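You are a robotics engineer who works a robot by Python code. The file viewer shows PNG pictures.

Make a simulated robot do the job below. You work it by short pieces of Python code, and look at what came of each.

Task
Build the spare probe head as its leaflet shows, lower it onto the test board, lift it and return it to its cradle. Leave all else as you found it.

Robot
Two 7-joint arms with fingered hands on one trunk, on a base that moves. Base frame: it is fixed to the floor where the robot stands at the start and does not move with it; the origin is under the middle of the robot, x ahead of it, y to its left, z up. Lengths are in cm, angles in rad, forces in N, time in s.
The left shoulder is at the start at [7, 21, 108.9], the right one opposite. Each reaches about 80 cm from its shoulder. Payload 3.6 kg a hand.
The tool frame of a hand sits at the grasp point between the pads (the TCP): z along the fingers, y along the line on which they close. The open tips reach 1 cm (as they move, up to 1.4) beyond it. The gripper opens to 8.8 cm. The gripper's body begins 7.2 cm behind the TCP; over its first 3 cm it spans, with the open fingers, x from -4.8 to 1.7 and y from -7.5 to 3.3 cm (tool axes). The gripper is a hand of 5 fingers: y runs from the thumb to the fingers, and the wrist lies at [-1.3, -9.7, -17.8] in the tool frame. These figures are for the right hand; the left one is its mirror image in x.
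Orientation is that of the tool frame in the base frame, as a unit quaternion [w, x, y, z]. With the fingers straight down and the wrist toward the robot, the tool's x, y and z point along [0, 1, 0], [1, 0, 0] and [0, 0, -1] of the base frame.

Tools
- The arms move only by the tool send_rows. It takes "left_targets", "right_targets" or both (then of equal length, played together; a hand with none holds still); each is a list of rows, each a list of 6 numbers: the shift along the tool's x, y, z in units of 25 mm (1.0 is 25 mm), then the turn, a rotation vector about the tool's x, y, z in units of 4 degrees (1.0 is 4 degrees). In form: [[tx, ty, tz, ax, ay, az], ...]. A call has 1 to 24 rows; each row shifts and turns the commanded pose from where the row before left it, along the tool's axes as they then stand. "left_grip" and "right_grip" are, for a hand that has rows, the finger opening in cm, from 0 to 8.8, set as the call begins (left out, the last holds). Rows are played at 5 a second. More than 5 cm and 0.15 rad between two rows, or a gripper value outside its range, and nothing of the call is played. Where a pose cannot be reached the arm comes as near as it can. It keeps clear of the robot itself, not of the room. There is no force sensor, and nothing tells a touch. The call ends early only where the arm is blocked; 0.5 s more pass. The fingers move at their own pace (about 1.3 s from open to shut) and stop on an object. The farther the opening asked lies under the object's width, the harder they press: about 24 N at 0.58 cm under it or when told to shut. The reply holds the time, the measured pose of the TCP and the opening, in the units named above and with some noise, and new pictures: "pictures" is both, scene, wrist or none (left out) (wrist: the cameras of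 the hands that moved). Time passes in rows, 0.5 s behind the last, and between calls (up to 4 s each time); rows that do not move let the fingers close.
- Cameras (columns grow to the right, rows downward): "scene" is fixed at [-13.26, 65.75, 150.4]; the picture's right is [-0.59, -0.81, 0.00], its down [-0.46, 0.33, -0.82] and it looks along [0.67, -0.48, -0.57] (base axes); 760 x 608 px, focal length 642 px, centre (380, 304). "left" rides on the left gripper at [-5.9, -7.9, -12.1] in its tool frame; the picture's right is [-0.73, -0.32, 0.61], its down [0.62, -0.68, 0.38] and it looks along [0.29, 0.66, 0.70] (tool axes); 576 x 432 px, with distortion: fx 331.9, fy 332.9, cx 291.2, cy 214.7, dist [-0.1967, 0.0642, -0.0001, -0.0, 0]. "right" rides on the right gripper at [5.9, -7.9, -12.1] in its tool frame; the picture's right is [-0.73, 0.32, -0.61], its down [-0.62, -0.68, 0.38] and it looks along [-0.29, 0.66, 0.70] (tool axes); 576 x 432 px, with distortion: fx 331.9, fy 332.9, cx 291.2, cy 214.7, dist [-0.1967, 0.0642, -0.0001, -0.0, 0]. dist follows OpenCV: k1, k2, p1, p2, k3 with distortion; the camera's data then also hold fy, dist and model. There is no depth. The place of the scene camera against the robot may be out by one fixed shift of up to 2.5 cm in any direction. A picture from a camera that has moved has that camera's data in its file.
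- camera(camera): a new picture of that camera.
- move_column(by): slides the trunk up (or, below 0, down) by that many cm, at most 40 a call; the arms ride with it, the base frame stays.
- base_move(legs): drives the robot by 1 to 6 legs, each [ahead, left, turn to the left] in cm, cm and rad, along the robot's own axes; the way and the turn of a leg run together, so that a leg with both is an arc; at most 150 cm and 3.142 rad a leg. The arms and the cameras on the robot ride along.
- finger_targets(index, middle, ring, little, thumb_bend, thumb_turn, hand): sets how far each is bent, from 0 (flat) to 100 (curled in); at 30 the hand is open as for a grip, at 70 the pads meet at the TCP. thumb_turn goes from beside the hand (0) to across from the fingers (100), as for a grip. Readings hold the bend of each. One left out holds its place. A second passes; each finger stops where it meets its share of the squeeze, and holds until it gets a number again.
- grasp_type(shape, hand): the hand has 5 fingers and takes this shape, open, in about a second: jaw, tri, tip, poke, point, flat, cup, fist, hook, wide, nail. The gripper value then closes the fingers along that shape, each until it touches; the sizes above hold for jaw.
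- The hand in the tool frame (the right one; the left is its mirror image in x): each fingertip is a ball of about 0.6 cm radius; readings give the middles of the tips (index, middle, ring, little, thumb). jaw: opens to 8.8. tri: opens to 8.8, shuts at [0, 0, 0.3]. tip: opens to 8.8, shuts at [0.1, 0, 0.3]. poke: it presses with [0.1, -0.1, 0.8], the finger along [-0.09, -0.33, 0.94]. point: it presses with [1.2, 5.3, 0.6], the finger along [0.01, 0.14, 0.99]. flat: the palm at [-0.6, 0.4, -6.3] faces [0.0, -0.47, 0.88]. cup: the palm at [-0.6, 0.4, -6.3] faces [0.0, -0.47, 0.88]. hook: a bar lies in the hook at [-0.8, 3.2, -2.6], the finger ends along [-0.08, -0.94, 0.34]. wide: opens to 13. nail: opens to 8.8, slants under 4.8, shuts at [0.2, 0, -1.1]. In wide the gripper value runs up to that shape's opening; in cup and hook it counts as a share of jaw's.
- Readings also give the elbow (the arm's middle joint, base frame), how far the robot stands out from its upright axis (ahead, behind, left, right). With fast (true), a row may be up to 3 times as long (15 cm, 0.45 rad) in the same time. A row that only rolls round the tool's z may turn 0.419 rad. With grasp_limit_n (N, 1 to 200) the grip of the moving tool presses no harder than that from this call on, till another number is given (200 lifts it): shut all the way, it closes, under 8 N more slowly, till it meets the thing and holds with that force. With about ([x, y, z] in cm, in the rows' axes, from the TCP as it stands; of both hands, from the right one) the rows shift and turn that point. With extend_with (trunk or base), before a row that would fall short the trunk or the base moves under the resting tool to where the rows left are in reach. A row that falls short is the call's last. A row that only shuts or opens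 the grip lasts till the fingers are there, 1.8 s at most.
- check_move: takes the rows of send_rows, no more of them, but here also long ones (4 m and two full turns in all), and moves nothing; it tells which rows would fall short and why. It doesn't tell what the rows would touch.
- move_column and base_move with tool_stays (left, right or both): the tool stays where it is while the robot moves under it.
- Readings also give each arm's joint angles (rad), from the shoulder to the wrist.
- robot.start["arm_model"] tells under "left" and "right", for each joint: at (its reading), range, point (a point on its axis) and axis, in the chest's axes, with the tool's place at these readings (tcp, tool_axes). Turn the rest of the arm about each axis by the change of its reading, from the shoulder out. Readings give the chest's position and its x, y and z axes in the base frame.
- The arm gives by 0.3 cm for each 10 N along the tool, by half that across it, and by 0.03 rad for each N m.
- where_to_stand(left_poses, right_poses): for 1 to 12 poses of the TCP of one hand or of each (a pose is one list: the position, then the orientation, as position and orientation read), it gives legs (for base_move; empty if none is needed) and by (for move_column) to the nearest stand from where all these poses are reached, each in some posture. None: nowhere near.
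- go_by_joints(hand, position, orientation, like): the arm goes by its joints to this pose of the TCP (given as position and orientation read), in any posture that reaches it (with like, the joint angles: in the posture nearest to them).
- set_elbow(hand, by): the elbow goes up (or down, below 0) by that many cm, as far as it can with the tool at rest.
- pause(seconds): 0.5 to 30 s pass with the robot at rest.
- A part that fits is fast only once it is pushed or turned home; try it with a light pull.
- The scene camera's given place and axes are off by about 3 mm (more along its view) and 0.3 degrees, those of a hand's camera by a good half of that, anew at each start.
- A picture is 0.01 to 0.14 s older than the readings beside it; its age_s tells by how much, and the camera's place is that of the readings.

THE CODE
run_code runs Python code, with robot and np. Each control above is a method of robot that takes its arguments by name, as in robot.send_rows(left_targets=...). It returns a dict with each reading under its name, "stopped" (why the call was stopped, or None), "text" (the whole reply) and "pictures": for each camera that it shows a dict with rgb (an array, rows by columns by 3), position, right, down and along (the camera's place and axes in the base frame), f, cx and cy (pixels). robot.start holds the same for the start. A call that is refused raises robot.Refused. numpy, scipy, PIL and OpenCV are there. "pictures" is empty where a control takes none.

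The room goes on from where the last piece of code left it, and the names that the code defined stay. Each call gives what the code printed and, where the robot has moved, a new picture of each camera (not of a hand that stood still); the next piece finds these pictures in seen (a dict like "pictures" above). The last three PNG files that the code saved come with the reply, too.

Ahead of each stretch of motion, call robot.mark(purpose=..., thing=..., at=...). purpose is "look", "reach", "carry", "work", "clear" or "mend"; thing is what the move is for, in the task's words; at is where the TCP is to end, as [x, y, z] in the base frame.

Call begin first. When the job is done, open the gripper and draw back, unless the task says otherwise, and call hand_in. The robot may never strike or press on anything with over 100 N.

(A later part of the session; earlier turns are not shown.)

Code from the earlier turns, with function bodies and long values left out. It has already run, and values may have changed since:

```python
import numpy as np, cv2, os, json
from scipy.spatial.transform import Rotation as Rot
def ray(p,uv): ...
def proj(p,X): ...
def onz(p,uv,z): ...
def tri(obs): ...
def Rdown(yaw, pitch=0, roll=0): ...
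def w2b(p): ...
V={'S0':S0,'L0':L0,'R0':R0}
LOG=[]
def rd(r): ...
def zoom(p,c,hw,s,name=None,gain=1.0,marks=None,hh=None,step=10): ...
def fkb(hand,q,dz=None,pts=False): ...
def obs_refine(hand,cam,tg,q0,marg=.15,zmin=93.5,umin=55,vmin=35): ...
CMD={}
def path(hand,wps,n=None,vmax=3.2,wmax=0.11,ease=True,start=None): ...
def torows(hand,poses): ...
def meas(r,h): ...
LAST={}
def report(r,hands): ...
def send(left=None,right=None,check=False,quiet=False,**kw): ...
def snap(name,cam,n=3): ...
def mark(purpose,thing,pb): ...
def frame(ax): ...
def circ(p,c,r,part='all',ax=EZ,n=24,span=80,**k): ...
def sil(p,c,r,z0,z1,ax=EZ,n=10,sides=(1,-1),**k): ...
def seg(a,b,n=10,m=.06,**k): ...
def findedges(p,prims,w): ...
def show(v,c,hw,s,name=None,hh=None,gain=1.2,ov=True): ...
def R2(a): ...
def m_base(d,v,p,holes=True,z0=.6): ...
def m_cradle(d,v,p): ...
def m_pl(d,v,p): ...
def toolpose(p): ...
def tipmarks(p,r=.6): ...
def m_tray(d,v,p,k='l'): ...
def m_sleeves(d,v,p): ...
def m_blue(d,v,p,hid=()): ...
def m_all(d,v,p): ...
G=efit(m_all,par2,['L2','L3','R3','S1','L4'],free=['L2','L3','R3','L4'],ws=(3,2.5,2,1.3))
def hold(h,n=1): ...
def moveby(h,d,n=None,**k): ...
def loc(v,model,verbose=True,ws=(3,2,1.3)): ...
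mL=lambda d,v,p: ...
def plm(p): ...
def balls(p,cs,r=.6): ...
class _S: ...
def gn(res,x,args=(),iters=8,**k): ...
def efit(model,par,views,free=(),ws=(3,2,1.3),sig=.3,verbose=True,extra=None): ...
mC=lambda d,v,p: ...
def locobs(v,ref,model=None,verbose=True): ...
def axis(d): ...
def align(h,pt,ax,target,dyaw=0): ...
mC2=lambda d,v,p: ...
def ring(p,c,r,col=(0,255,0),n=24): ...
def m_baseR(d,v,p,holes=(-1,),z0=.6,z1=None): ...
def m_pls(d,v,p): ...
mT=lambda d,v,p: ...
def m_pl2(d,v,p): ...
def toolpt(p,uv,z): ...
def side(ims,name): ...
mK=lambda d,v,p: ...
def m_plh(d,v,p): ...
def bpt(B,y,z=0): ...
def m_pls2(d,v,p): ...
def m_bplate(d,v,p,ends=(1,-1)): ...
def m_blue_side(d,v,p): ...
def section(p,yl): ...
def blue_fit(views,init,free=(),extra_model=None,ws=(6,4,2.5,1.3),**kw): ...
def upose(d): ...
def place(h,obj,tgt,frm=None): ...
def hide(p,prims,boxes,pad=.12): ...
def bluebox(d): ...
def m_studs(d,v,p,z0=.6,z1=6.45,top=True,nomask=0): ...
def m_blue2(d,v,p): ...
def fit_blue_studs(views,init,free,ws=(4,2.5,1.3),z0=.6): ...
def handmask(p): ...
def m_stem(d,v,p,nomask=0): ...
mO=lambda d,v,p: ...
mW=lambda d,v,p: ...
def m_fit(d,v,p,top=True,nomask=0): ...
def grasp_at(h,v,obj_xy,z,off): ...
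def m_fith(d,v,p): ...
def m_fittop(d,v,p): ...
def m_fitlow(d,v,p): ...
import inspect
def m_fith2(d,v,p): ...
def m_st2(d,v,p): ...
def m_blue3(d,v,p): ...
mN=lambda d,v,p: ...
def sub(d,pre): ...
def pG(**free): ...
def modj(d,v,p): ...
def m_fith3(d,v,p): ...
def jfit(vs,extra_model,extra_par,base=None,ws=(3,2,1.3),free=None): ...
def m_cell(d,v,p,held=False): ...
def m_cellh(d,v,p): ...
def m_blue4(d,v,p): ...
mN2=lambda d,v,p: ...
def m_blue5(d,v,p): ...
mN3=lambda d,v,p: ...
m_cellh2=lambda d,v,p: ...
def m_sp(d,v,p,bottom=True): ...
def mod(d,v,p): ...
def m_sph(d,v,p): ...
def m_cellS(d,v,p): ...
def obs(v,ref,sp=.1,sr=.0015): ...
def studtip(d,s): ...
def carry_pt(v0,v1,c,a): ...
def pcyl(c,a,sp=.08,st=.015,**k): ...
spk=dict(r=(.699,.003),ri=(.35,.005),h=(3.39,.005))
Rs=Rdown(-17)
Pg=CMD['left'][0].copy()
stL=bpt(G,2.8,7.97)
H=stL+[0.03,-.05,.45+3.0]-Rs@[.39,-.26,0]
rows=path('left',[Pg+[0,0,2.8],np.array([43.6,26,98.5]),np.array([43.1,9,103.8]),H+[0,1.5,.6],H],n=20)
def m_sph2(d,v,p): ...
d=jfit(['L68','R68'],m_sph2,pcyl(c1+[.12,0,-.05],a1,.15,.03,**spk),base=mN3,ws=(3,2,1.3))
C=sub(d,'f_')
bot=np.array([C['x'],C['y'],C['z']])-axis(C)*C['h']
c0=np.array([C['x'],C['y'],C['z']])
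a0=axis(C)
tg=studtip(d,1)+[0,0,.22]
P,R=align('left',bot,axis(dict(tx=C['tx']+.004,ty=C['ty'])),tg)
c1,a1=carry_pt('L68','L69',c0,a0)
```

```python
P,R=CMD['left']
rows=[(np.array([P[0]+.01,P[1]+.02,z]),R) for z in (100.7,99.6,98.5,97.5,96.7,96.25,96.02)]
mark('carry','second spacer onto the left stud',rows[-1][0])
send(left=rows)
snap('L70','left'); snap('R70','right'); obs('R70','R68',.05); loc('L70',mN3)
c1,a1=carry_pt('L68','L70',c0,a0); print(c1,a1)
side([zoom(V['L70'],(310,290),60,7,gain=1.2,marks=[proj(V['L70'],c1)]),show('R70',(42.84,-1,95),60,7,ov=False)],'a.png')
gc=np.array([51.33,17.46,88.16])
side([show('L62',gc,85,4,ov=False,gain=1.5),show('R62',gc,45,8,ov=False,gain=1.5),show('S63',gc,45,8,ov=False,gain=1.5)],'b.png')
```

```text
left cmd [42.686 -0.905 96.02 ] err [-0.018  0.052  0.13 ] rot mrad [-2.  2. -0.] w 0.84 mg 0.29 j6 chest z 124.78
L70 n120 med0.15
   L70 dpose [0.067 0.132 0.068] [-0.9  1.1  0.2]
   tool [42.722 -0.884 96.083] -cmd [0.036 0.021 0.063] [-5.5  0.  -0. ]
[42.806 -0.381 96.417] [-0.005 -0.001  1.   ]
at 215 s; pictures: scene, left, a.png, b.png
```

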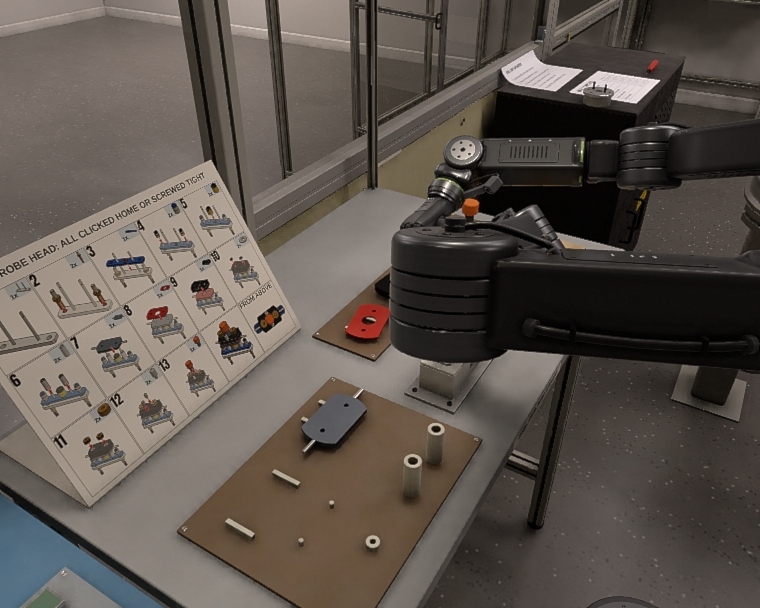

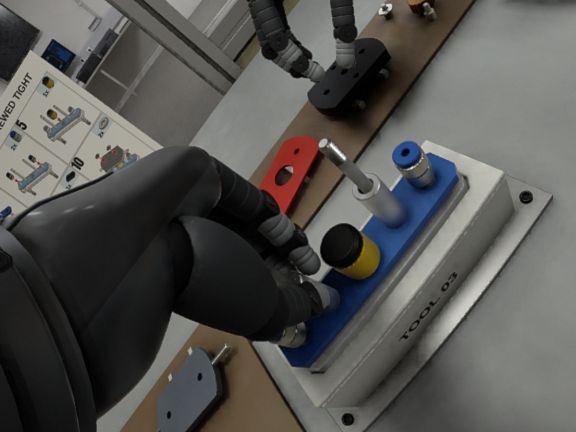

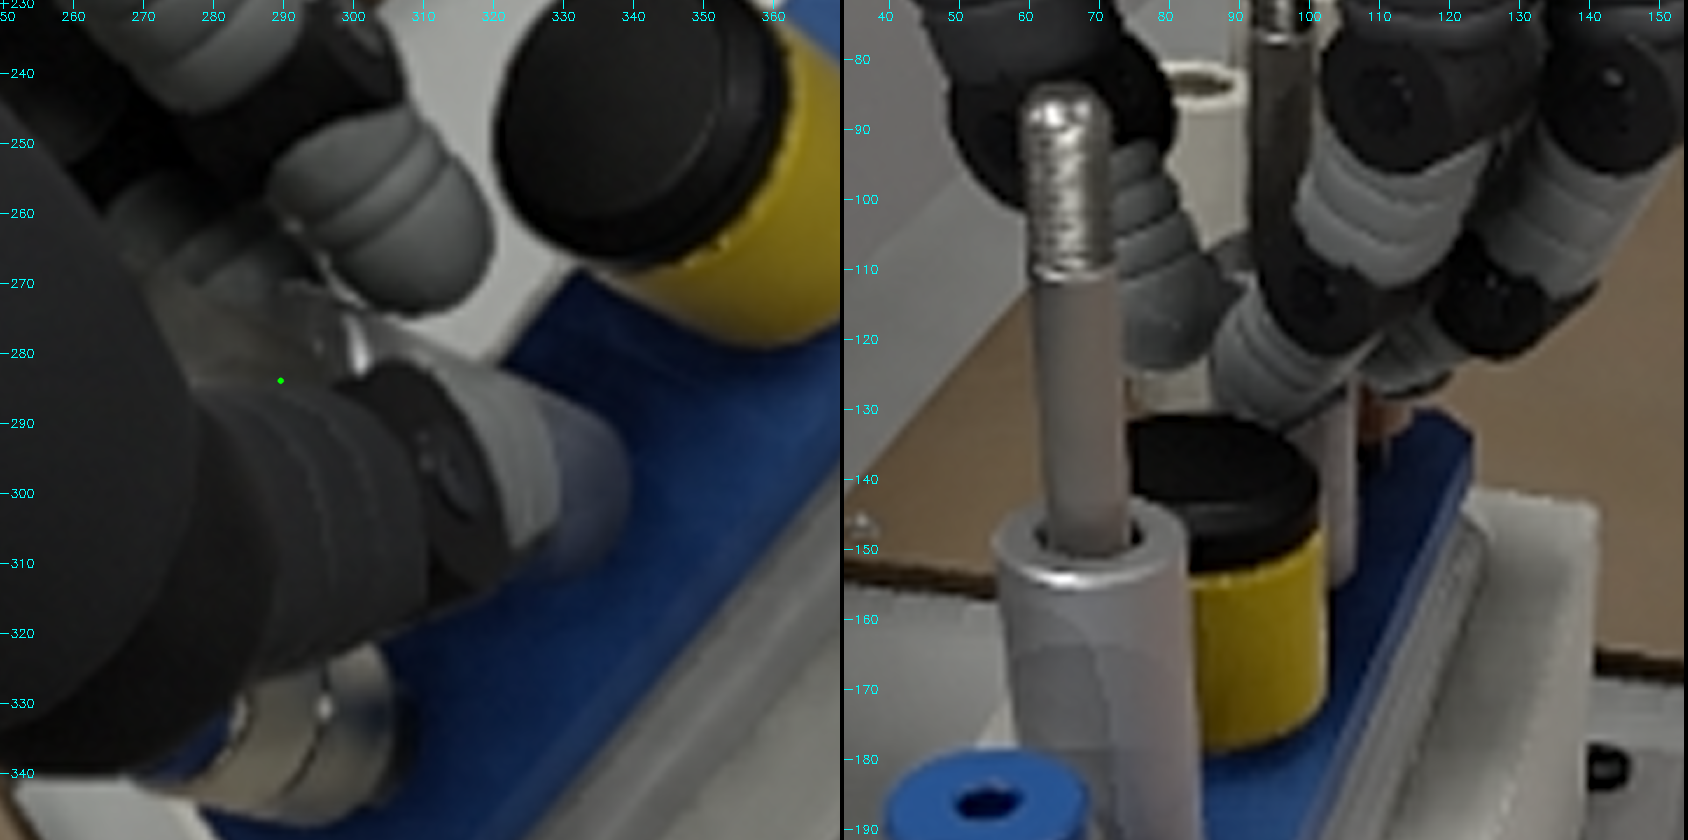

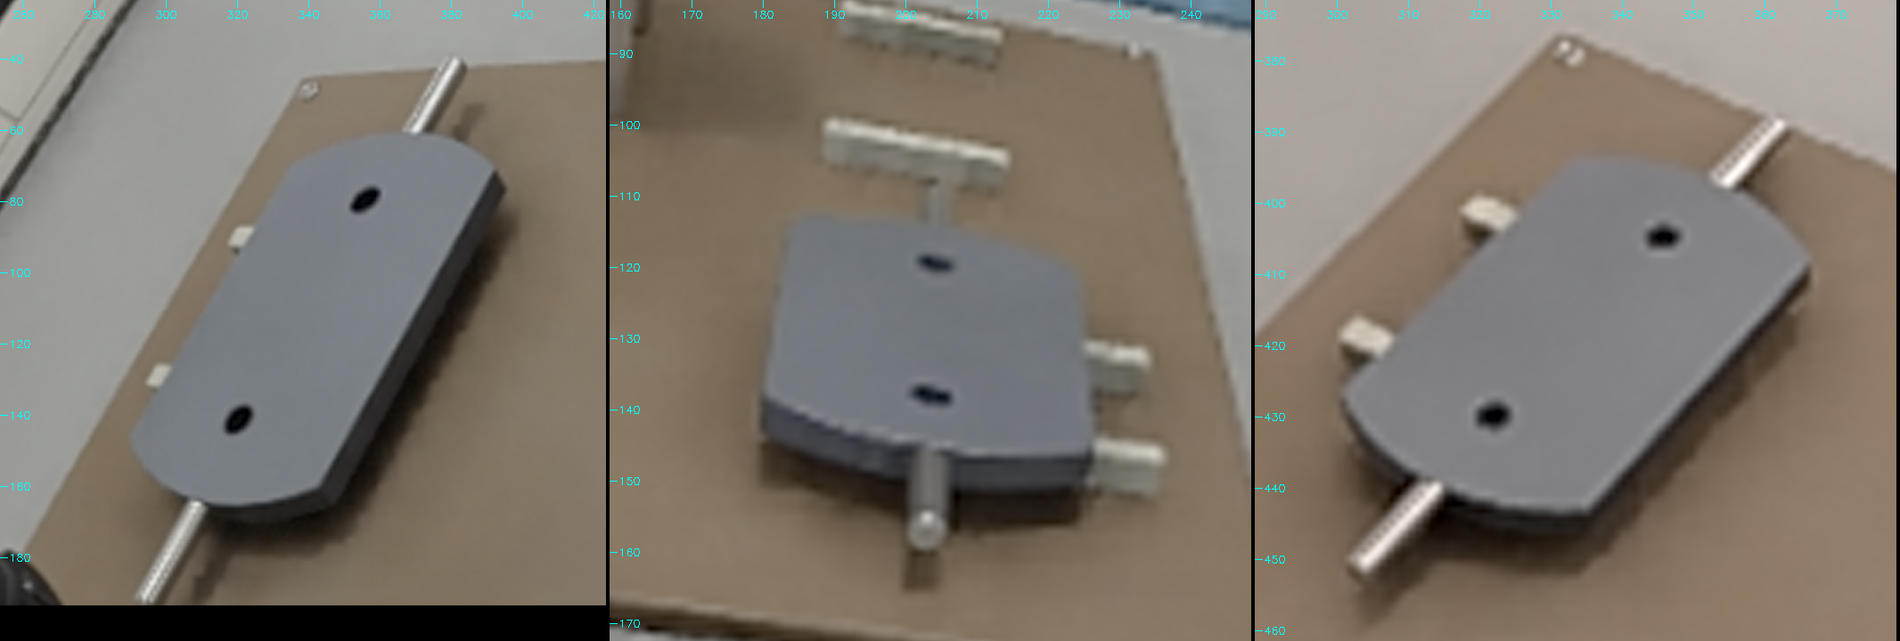

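```python
def ppose(d): return np.array([d['x'],d['y'],d['z']]),Rot.from_euler('ZYX',[d['a'],d.get('p',0),d.get('r',0)]).as_matrix()
def arc(c,R,r,a0,a1,n,**k):
    a=np.linspace(a0,a1,n); return dict(P=c+np.c_[r*np.cos(a),r*np.sin(a),0*a]@R.T,T=np.c_[-np.sin(a),np.cos(a),0*a]@R.T,**k)
def m_plate(d,v,p,holes=True,pins=False,nomask=0,bottom=True):
    c,R=ppose(d); ax=R[:,2]; cl=R.T@(p['position']-c); w,Rr,t=d['w'],d['R'],d['t']; o=[]; k=dict(nomask=nomask)
    e=d.get('e',0); L=e+np.sqrt(Rr*Rr-w*w); a0=np.arccos(w/Rr)
    for s in (1,-1):
        o.append(seg(c+R@[s*w,-L,0],c+R@[s*w,L,0],14,**k))
        o.append(seg(c+R@[s*w,-L,-t],c+R@[s*w,L,-t],14,wt=float(bottom and (cl[0]*s>w or cl[2]<-t)),**k))
        off=0 if s>0 else np.pi
        for lo,hi in ((a0+.06,np.pi/2-.13),(np.pi/2+.13,np.pi-a0-.06)):
            o.append(arc(c+R@[0,s*e,0],R,Rr,lo+off,hi+off,6,**k))
            q=arc(c+R@[0,s*e,-t],R,Rr,lo+off,hi+off,6,**k); nrm=(q['P']-(c+R@[0,s*e,-t]))/Rr
            q['wt']=(((p['position']-q['P'])*nrm).sum(1)>1.5)*float(bottom); o.append(q)
        if holes: o.append(circ(p,c+R@[0,s*2.8,0],d['rh'],ax=ax,n=12,**k))
        if pins: o.append(sil(p,c+R@[0,0,-t/2],d['rp'],e+Rr+.5,d['Lp']-.25,ax=s*R[:,1],n=6,wt=.6,**k))
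    return o
pg={'x':(51.33,.2),'y':(17.46,.2),'z':(88.16,.2),'a':(0,.05),'p':(0,.003),'r':(0,.003),'w':(2.8,.2),'R':(5.0,.4),'e':(0,.01),'t':(.8,.2),'rh':(.335,.03),'rp':(.28,.05),'Lp':(8,0)}
print(onz(V['L62'],[(381,41),(295,191),(372,60.5),(309,165),(318,90),(296,129),(322,87),(299,126)],87.8))
GP=efit(lambda d,v,p:m_plate(d,v,p,pins=True),pg,['L62','L56','R62','S63'],ws=(4,2.5,1.3))
side([show('L62',gc,85,4,gain=1.5),show('R62',gc,45,8,gain=1.5),show('S63',gc,45,8,gain=1.5)],'b.png')
for a,b in (((230,131.5),(303,417.5)),((232.5,145.5),(320,401))):
    print(tri([(V['R62'],a),(V['S63'],b)]))
print(tri([(V['R62'],(203,157)),(V['S63'],(361.5,389.5))]))
```

```text
[[51.46  10.427 87.8  ]
 [51.424 24.279 87.8  ]
 [51.234 12.486 87.8  ]
 [51.507 22.127 87.8  ]
 [55.153 15.614 87.8  ]
 [55.001 19.527 87.8  ]
 [54.896 15.288 87.8  ]
 [54.862 19.215 87.8  ]]
L62 n109 med0.11 | L56 n109 med0.15 | R62 n108 med0.20 | S63 n120 med0.13
  x=51.338(5) y=17.479(4) z=88.133(4) a=-0.002(1) p=-0.004(2) r=0.000(1) w=2.793(6) R=4.680(10) e=0.001(10) t=0.639(7) rh=0.332(4) rp=0.122(8)
(array([55.089, 19.344, 87.579]), [array([ 0.9, -0.3]), array([0.8, 0.6])])
(array([55.16 , 15.406, 87.485]), [array([ 0.6, -0.2]), array([0.4, 0.4])])
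(array([51.365, 10.635, 87.826]), [array([ 0.1, -0. ]), array([0.1, 0. ])])
at 215 s; pictures: b.png
```

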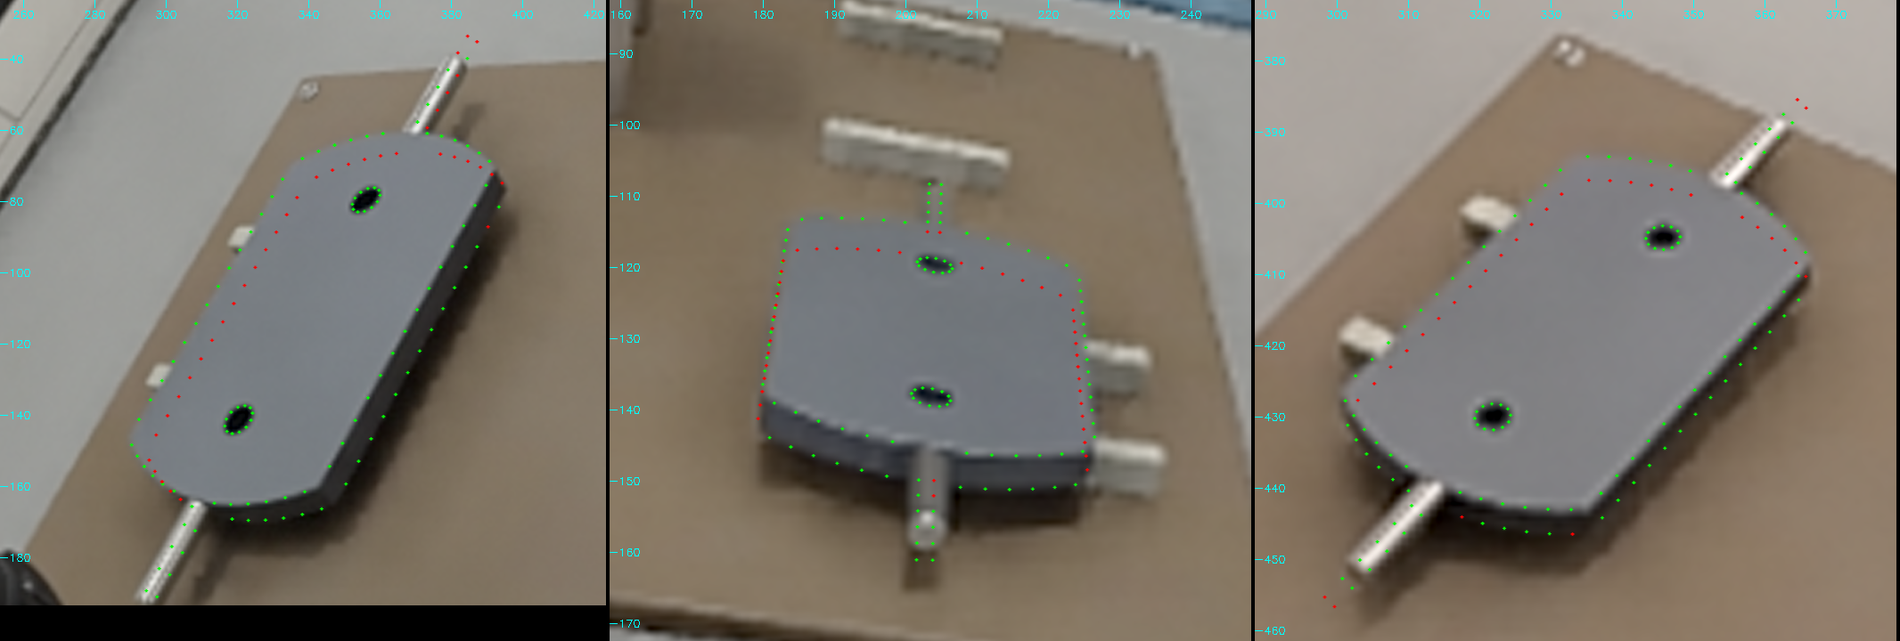

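```python
print(LOG[-1].keys())
def tipsT(r,h='left'):
    P,R=meas(r,h); k=[x for x in r if h in x and 'tip' in x][0]
    return (np.array([w2b(t) for t in r[k]])-P)@R
import collections
out=[]
for i,r in enumerate(LOG):
    try:
        t=tipsT(r); sh=[r[k] for k in r if 'left' in k and 'shape' in k or 'left' in k and 'grasp' in k]
        out.append((i,sh,r['left_gripper_width'],t))
    except Exception as e: pass
for i,sh,w,t in out:
    if t[2][2]<-2 or w>3: print(i,sh,w,t.round(1).tolist())
```

```text
dict_keys(['stopped', 'time', 'left_position', 'left_orientation', 'left_gripper_width', 'left_shape', 'left_bend', 'left_fingertips', 'left_joint angles', 'left_elbow', 'right_position', 'right_orientation', 'right_gripper_width', 'right_shape', 'right_bend', 'right_fingertips', 'right_joint angles', 'right_elbow', "left joints allow a turn about the tool's z of", 'trunk travel left (down, up)', 'robot x, y, heading', 'stands out', 'chest position', 'chest axes', 'cmd'])
0 ['jaw'] 8.79 [[-0.2, -56.9, 114.6], [-0.2, -55.5, 114.5], [-0.1, -54.1, 114.7], [-0.3, -52.8, 116.2], [-10.1, -56.3, 114.7]]
1 ['jaw'] 8.79 [[1.1, -49.0, 114.7], [0.6, -47.7, 114.6], [0.1, -46.3, 114.8], [-0.6, -45.2, 116.4], [-8.2, -52.3, 114.8]]
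28 ['jaw'] 3.71 [[-25.4, -42.7, 87.2], [-25.6, -41.3, 87.4], [-25.6, -39.9, 87.8], [-25.6, -38.7, 88.9], [-30.3, -42.7, 87.3]]
29 ['jaw'] 3.44 [[-25.5, -37.9, 87.2], [-25.7, -36.5, 87.2], [-25.8, -35.2, 87.5], [-25.7, -33.8, 88.5], [-30.2, -37.9, 87.2]]
30 ['jaw'] 3.44 [[-25.8, -37.7, 87.2], [-25.9, -36.3, 87.2], [-26.0, -35.0, 87.5], [-25.9, -33.6, 88.5], [-30.2, -37.8, 87.3]]
33 ['jaw'] 3.15 [[-24.5, -37.0, 93.5], [-24.6, -35.7, 93.5], [-24.7, -34.2, 93.8], [-24.7, -32.9, 94.9], [-29.3, -37.0, 93.6]]
34 ['nail'] 3.62 [[-23.9, -36.6, 90.5], [-26.7, -36.2, 93.2], [-27.0, -34.8, 94.0], [-27.3, -33.9, 94.6], [-28.5, -37.1, 90.5]]
35 ['nail'] 3.36 [[-23.8, -36.9, 87.6], [-26.6, -36.4, 90.4], [-26.9, -35.0, 91.2], [-27.2, -34.1, 91.8], [-28.4, -37.5, 87.7]]
36 ['nail'] 3.44 [[-23.8, -37.0, 87.2], [-26.6, -36.5, 90.1], [-26.9, -35.1, 90.9], [-27.2, -34.2, 91.4], [-28.4, -37.6, 87.4]]
37 ['nail'] 3.4 [[-23.9, -37.2, 87.2], [-26.7, -36.7, 89.9], [-27.0, -35.3, 90.7], [-27.3, -34.4, 91.3], [-28.5, -37.7, 87.2]]
46 ['nail'] 3.49 [[-4.9, -36.3, 96.9], [-8.1, -36.3, 99.5], [-8.9, -35.1, 100.2], [-9.5, -34.2, 100.6], [-9.4, -38.0, 96.7]]
47 ['nail'] 3.49 [[-5.6, -39.6, 104.2], [-8.4, -39.5, 107.3], [-9.1, -38.2, 108.1], [-9.5, -37.4, 108.6], [-10.3, -40.7, 104.5]]
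71 ['jaw'] 3.26 [[-36.3, -27.7, 91.4], [-36.4, -26.2, 91.5], [-36.5, -24.9, 91.8], [-36.6, -23.6, 92.8], [-40.7, -27.8, 91.6]]
72 ['jaw'] 3.26 [[-36.5, -27.9, 89.0], [-36.6, -26.3, 89.1], [-36.7, -25.0, 89.4], [-36.8, -23.8, 90.4], [-40.9, -28.0, 89.2]]
at 215 s; pictures: none, as the robot has not moved
```

```python
for i,r in enumerate(LOG):
    if r['left_shape']!='jaw' or r['left_gripper_width']>2.5: print(i,r['left_shape'],r['left_gripper_width'],r['left_fingertips'],r['left_bend'] if i%3==0 else '',meas(r,'left')[0][2].round(2))
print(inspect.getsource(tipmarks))
```

```text
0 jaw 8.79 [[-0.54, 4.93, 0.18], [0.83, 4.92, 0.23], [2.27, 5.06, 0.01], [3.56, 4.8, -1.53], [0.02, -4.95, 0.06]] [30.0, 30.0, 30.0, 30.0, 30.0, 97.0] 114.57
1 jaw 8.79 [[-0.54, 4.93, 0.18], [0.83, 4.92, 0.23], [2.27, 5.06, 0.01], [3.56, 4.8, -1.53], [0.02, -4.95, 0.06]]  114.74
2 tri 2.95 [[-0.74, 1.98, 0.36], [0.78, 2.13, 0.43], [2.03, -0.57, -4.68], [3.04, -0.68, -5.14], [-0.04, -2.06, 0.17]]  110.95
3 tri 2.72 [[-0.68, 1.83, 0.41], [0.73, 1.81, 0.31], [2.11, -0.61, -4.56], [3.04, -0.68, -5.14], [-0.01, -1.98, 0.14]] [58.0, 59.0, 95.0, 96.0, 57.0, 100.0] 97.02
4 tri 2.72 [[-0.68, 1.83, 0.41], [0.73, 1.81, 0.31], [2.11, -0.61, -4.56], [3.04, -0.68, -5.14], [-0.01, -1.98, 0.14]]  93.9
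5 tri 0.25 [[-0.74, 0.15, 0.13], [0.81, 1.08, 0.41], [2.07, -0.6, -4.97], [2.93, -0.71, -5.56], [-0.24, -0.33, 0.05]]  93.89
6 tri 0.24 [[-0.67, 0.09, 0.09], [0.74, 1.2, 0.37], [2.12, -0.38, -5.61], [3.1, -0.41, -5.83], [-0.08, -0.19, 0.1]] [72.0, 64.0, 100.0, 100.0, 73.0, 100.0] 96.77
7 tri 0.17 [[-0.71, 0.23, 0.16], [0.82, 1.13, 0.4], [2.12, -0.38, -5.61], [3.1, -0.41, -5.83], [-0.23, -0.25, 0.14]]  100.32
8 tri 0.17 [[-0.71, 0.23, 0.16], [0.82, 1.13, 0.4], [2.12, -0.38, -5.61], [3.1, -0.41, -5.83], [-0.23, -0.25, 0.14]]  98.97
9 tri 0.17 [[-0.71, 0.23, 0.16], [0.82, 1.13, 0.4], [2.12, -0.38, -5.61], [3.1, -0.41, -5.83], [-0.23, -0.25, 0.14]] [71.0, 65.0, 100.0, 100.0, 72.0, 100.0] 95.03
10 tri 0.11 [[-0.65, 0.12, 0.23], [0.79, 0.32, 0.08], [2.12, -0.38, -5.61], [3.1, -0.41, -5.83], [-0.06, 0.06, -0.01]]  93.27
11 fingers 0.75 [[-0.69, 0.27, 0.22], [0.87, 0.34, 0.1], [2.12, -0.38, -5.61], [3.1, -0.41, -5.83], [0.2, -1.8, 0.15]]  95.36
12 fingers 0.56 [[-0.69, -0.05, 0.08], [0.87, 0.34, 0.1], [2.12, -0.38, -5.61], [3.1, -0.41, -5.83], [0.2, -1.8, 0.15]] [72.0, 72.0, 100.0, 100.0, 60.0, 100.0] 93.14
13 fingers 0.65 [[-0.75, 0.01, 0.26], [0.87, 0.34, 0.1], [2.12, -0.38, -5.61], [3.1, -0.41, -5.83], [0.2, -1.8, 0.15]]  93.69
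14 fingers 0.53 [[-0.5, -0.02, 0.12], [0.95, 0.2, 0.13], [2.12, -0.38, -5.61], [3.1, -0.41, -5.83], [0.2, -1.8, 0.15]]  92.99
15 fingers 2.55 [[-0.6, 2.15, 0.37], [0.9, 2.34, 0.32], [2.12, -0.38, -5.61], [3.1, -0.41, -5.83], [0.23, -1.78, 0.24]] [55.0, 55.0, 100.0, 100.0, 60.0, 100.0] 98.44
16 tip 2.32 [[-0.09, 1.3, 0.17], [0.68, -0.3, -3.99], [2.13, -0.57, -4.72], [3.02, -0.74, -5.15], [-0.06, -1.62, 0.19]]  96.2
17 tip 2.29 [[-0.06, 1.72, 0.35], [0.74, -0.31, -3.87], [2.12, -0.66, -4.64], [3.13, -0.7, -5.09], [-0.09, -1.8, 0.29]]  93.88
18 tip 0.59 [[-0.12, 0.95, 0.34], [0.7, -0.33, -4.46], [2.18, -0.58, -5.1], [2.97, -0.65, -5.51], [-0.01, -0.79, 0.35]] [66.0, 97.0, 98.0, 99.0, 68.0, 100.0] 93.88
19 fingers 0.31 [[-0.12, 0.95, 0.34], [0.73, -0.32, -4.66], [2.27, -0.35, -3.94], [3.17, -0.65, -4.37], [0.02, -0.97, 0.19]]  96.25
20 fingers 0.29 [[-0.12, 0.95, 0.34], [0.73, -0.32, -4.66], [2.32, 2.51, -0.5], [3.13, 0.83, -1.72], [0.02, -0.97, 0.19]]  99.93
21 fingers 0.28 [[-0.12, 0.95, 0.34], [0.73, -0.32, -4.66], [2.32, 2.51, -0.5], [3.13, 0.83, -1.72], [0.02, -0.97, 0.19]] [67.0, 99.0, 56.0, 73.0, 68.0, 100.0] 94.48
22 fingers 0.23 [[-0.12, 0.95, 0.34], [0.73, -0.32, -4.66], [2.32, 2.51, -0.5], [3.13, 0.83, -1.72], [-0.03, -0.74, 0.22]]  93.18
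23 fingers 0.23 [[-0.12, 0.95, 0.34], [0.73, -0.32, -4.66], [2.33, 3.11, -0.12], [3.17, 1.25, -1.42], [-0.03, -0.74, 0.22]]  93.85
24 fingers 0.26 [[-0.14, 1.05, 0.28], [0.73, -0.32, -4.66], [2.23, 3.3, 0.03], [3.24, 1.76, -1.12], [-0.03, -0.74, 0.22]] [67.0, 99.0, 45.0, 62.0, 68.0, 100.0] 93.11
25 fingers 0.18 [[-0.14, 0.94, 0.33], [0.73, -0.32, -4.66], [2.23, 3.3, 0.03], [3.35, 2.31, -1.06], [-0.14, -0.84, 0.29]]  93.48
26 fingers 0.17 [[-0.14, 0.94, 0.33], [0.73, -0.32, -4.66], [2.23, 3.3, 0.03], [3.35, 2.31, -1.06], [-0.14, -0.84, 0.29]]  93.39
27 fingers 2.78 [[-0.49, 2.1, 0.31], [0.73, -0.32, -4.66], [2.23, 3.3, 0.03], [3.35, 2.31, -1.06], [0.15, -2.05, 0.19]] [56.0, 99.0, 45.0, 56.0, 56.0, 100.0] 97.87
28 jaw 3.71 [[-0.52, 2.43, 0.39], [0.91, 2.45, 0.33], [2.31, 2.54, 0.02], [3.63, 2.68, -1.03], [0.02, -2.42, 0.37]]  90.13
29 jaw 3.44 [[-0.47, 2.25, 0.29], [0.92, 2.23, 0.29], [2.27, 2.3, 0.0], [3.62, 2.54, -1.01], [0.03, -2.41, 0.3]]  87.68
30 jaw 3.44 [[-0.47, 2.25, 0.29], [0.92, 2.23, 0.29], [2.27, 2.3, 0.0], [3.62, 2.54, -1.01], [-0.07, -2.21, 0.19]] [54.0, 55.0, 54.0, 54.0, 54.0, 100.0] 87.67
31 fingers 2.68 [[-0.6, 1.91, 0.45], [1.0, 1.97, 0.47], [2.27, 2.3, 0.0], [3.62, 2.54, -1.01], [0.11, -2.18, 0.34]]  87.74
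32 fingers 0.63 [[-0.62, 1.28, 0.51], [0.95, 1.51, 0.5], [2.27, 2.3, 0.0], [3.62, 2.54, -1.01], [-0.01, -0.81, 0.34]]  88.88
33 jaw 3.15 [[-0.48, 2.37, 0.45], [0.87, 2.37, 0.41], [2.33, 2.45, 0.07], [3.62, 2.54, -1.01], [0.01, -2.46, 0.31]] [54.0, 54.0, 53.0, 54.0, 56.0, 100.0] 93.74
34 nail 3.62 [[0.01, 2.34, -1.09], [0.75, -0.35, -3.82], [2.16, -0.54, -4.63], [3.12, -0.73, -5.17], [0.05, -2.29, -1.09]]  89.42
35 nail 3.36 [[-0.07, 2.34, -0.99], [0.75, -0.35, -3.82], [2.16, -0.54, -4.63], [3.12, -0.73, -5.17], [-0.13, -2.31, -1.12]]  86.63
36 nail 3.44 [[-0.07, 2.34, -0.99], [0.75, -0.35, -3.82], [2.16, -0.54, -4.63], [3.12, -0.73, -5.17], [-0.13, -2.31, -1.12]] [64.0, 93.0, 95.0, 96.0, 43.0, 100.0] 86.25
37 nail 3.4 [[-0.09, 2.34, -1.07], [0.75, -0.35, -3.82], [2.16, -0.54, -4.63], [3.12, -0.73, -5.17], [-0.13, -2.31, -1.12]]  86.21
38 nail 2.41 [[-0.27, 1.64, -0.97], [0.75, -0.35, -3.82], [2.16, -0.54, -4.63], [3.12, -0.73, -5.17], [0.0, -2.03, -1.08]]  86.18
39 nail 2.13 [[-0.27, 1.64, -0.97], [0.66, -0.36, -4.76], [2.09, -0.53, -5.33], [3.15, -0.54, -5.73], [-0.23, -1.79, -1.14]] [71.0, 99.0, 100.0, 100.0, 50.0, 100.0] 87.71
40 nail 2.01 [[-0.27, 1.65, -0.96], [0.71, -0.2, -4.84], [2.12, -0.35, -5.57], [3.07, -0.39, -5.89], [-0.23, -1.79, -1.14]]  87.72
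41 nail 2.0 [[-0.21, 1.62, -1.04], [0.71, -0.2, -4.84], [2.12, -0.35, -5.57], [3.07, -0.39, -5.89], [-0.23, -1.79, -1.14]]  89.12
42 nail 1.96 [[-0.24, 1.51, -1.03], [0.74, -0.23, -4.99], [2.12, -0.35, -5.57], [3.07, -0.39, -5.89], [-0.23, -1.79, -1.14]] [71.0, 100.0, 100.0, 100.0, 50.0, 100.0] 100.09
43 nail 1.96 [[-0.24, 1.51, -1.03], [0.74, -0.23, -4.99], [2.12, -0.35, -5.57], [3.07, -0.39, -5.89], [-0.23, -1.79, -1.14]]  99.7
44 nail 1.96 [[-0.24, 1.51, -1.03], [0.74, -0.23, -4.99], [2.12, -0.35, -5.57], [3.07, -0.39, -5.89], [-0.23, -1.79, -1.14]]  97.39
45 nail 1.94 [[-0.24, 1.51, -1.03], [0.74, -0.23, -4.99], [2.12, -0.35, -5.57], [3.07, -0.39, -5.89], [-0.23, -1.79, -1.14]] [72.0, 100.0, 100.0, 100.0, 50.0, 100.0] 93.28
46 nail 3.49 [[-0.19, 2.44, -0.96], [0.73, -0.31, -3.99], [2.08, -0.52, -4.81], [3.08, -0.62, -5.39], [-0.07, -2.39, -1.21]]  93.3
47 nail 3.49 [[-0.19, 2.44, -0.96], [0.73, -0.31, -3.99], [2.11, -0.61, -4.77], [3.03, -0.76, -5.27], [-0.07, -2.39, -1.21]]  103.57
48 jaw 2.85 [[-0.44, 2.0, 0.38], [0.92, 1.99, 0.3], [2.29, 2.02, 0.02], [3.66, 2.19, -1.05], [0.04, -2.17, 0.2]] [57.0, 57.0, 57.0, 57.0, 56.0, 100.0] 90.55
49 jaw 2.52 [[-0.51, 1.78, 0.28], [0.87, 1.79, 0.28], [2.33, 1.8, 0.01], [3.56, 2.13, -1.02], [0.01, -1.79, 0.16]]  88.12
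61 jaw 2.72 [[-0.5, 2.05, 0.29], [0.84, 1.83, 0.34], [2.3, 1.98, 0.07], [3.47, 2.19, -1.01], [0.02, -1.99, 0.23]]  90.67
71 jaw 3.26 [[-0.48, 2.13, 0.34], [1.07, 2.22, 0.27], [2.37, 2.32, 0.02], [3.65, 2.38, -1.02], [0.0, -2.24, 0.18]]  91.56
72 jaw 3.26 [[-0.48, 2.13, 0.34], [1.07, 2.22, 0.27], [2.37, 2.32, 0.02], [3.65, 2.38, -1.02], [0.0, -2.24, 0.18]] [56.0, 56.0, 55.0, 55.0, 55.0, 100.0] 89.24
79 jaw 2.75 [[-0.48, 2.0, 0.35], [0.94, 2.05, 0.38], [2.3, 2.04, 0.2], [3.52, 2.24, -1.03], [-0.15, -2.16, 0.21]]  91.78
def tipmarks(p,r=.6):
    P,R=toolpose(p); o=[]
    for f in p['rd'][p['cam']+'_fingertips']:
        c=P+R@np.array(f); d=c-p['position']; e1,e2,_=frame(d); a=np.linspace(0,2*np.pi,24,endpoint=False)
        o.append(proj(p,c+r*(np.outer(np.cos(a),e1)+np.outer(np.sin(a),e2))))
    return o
at 215 s; pictures: none, as the robot has not moved
```

```python
P,R=CMD['left']; Rg=Rdown(0)
H=np.array([51.34,17.479-.12,90.6])
mark('reach','grey plate',H)
P1=P+[0,.1,.9]
rows=[(P+[0,.05,.1],R),(P1,R)]+path('left',[P1+[0,0,3.0],P1+[.3,1.0,4.7],(np.array([46,8,100.]),Rdown(-8)),(np.array([50.6,16,94.]),Rg),(H,Rg)],start=(P1,R),n=16)
print(np.array([r[0] for r in rows])[:9]); send(left=rows+[(H-[0,0,2.5],Rg)],check=True)
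send(left=rows,left_grip=2.4)
r=robot.grasp_type(shape='tri',hand='left'); LAST.update(rd(r)); print(r['left_fingertips'])
snap('L71','left'); snap('S71','scene'); snap('R71','right'); obs('R71','R68')
V['L71']['mask']=handmask(V['L71'])
gk={k:(GP[k],0) for k in ('w','R','e','t','rh','rp','Lp')}
par={k:(x,0) for k,x in G.items()}; par.update({'f_'+k:(v,0) for k,v in GP.items()})
d=efit(lambda d,v,p:mW(d,v,p)+m_cradle(d,v,p)+m_plate(sub(d,'f_'),v,p),par,['L71'],free=['L71'],ws=(4,2.5,1.3))
P,R=toolpose(V['L71']); print(P,(ppose(GP)[0]-P)@R)
side([show('L71',(330,250),130,3.5),show('R71',gc+[0,0,3],60,7),],'a.png')
```

```text
[[ 42.686  -0.855  96.12 ]
 [ 42.686  -0.805  96.92 ]
 [ 42.686  -0.805  97.947]
 [ 42.686  -0.805  99.225]
 [ 42.758  -0.559 100.805]
 [ 43.118   0.599 101.607]
 [ 43.685   2.234 101.414]
 [ 44.462   4.321 101.008]
 [ 45.353   6.537 100.45 ]]
every row is in reach
left fingertips at the last pose, as now bent (base frame): [[41.6, 35.5, 87.9], [41.5, 37.0, 87.8], [40.3, 38.0, 88.0], [40.0, 39.3, 89.2], [39.9, 35.3, 87.9]]
left cmd [51.34  17.359 90.6  ] err [ 0.099 -0.134  0.12 ] rot mrad [-1. -3. -0.] w 2.38 mg 0.56 j6 chest z 124.98
[[-0.71, 4.92, 0.3], [0.75, 4.89, 0.32], [2.14, -0.67, -4.41], [3.18, -0.66, -4.86], [0.05, -4.9, 0.22]]
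L71 n69 med0.17
   L71 dpose [0.054 0.042 0.023] [-1.5  0.6  0. ]
[51.478 17.315 90.726] [ 0.171 -0.146  2.592]
at 221 s; pictures: scene, left, a.png
```

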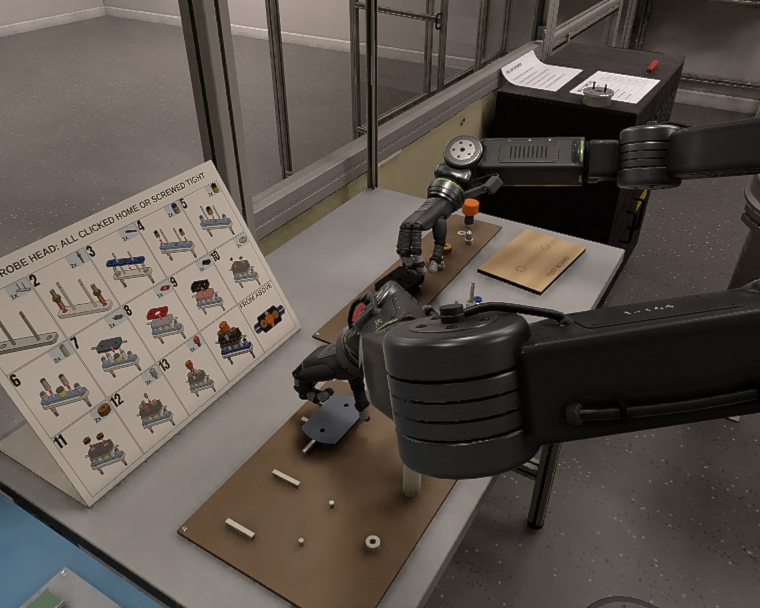

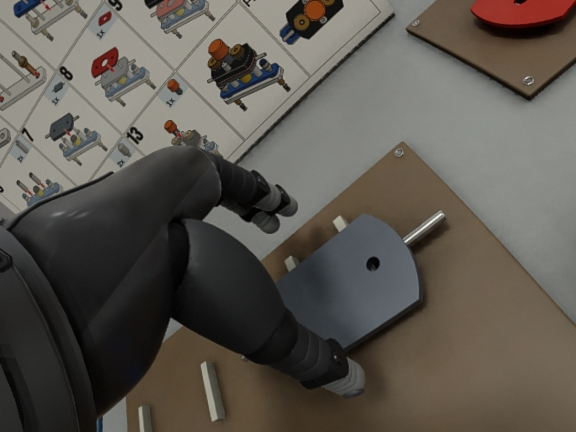

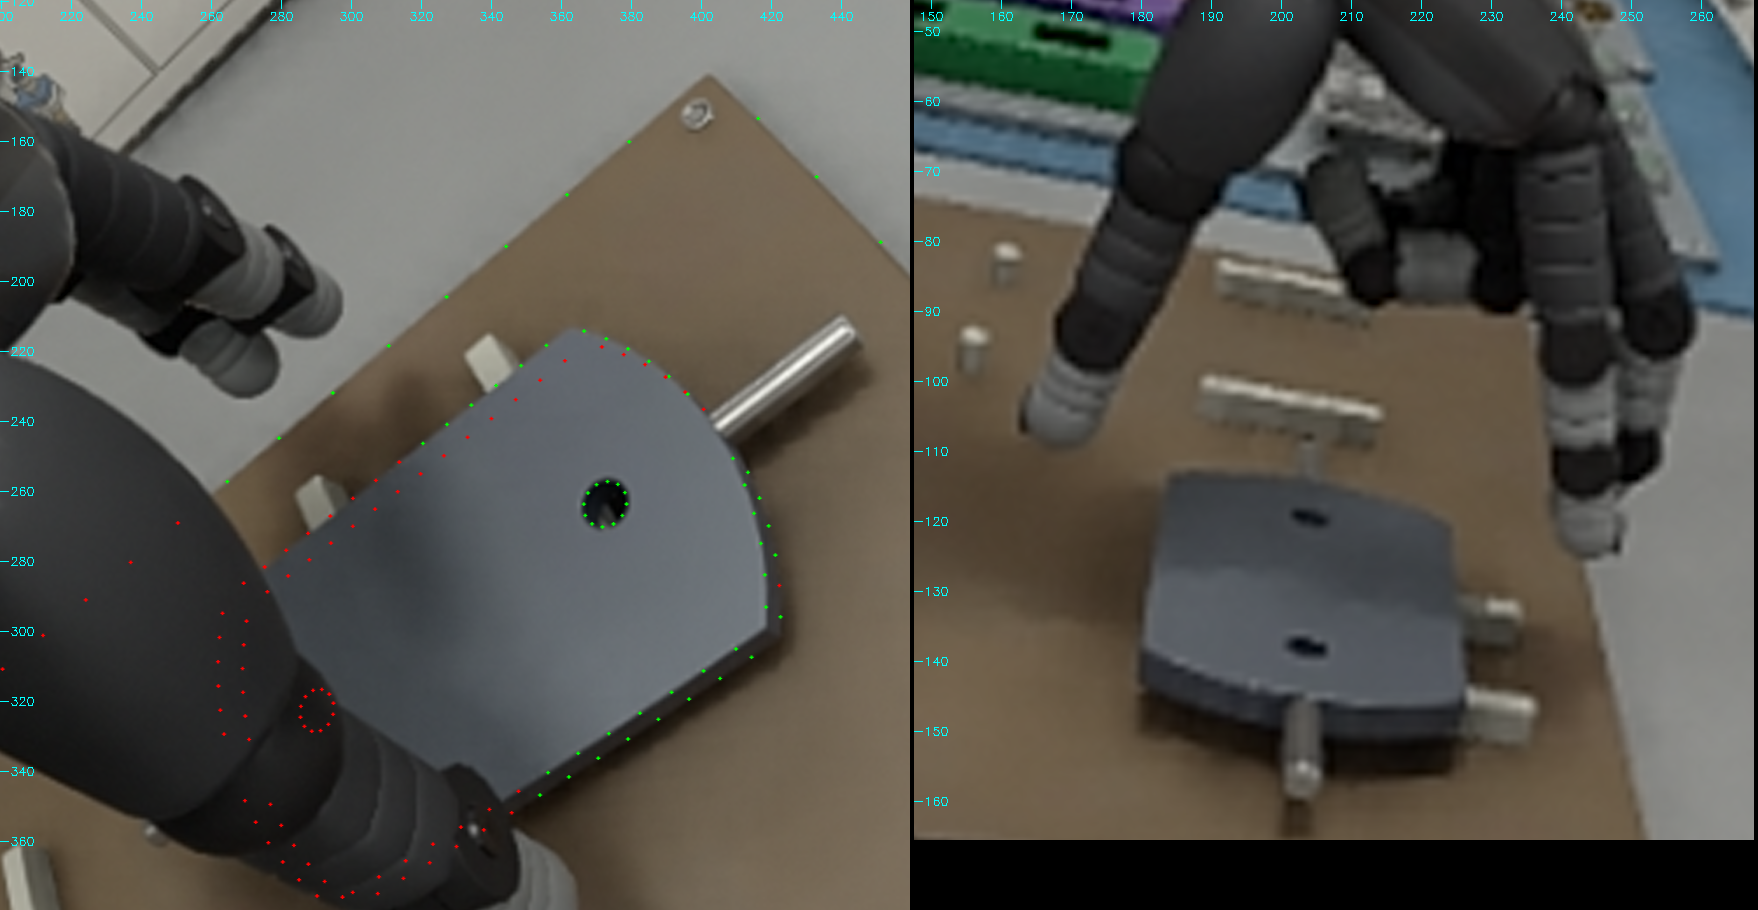

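```python
loc('R71',mN3,False)
for uv in ((214,89),(222,87.5),(231,89.5),(208,80)):
    dd=ray(V['R71'],uv)[0]; o=V['R71']['position']; t=(P[1]+2.2-o[1])/dd[1]; print(uv,(o+t*dd-P)@R)
Pg=np.array([51.34-.11,17.479-.12+.03,88.02])
mark('reach','grey plate',Pg)
send(left=path('left',[Pg],n=5),left_grip=6.5)
snap('L72','left'); snap('R72','right'); obs('R72','R71')
side([zoom(V['L72'],(320,270),110,4,gain=1.3),show('R72',gc+[0,0,1],50,8),],'a.png')
V['L72']['mask']=handmask(V['L72'])
d=efit(lambda d,v,p:mW(d,v,p)+m_plate(sub(d,'f_'),v,p),par,['L72'],free=['L72'],ws=(4,2.5,1.3))
P,R=toolpose(V['L72']); print(P,(ppose(GP)[0]-P)@R, LAST['left_fingertips'])
```

```text
(214, 89) [ 2.195  0.31  -2.068]
(222, 87.5) [ 2.194  1.255 -2.465]
(231, 89.5) [ 2.194  2.42  -2.444]
(208, 80) [ 2.192 -0.635 -3.056]
left cmd [51.23  17.389 88.02 ] err [ 0.04 -0.05  0.03] rot mrad [-1. -3. -0.] w 6.68 mg 0.57 j3 chest z 124.98
code21:39: RuntimeWarning: invalid value encountered in cast
  ok&=~p['mask'][np.clip(uv[:,1].round().astype(int),0,H-1),np.clip(uv[:,0].round().astype(int),0,W-1)]|(att('nomask',0)>0)
L72 n54 med0.25
   L72 dpose [-0.007  0.118  0.045] [-0.3  1.4 -0.3]
[51.263 17.379 88.112] [ 0.1    0.075 -0.021] [[-0.74, 3.73, 0.27], [0.64, 3.86, 0.34], [2.08, -0.54, -4.69], [2.89, -0.67, -5.21], [0.01, -3.88, 0.32]]
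at 223 s; pictures: scene, left, a.png
```

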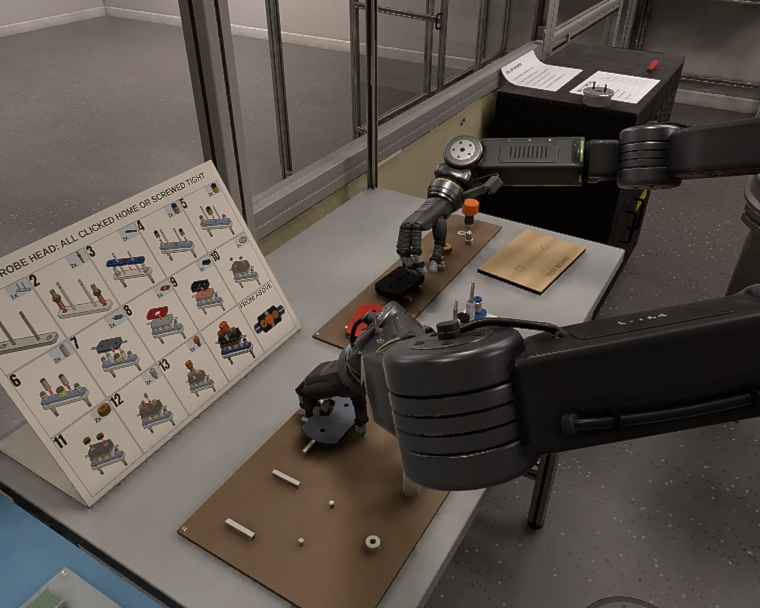

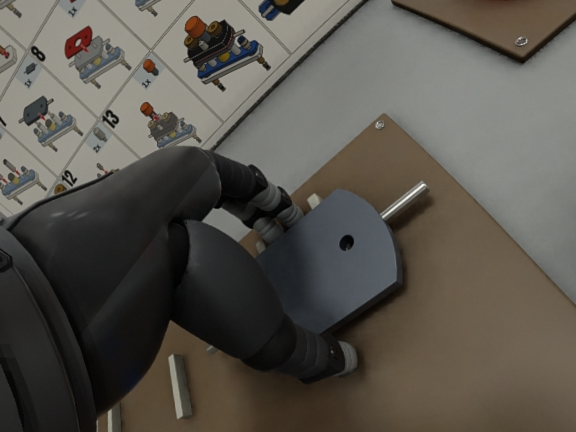

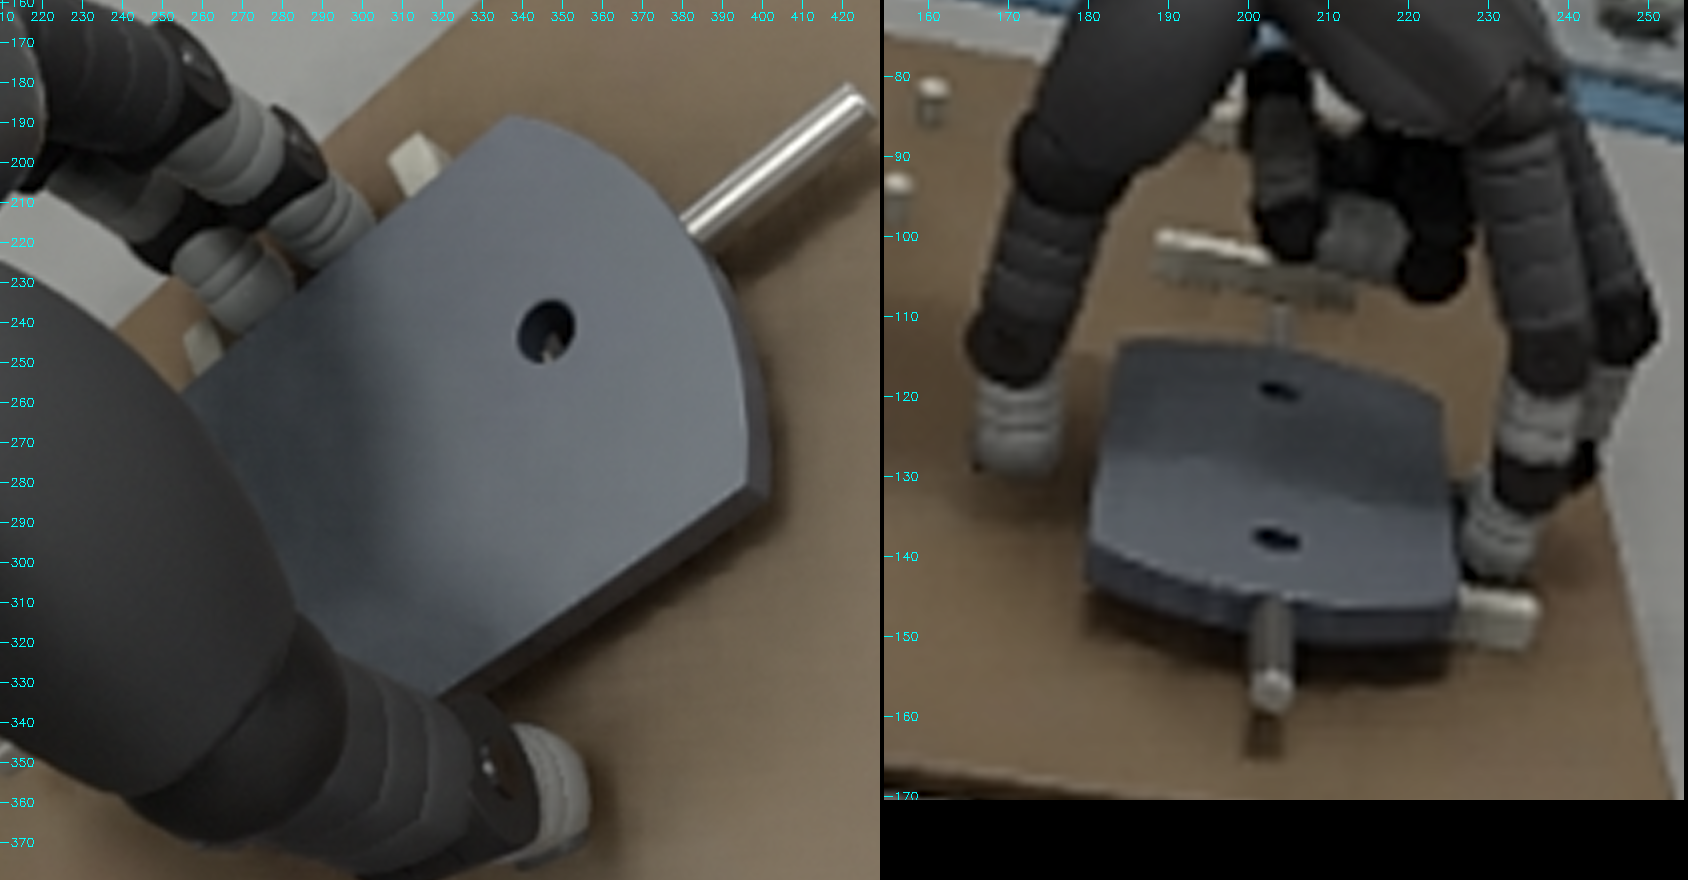

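```python
send(left=hold('left',4),left_grip=4.6,grasp_limit_n=18)
mark('carry','grey plate onto the studs',(42.8,-3.3,97.1))
send(left=[(Pg+[0,0,dz],Rg) for dz in (.3,1.0,2.0)])
snap('L73','left'); snap('R73','right'); obs('R73','R71')
side([zoom(V['L73'],(320,270),110,4,gain=1.3),show('R73',gc+[0,0,2],50,8),],'a.png'); print(LAST['left_fingertips'])
```

```text
left cmd [51.23  17.389 88.02 ] err [ 0.053 -0.045  0.02 ] rot mrad [-1. -3. -0.] w 5.07 mg 0.57 j3 chest z 124.98
left cmd [51.23  17.389 90.02 ] err [ 0.062 -0.049  0.14 ] rot mrad [-1. -3. -0.] w 5.02 mg 0.55 j6 chest z 124.98
[[-0.65, 3.06, 0.26], [0.72, 3.08, 0.34], [2.07, -0.42, -5.55], [3.12, -0.4, -5.94], [0.08, -3.19, 0.31]]
at 226 s; pictures: scene, left, a.png
```

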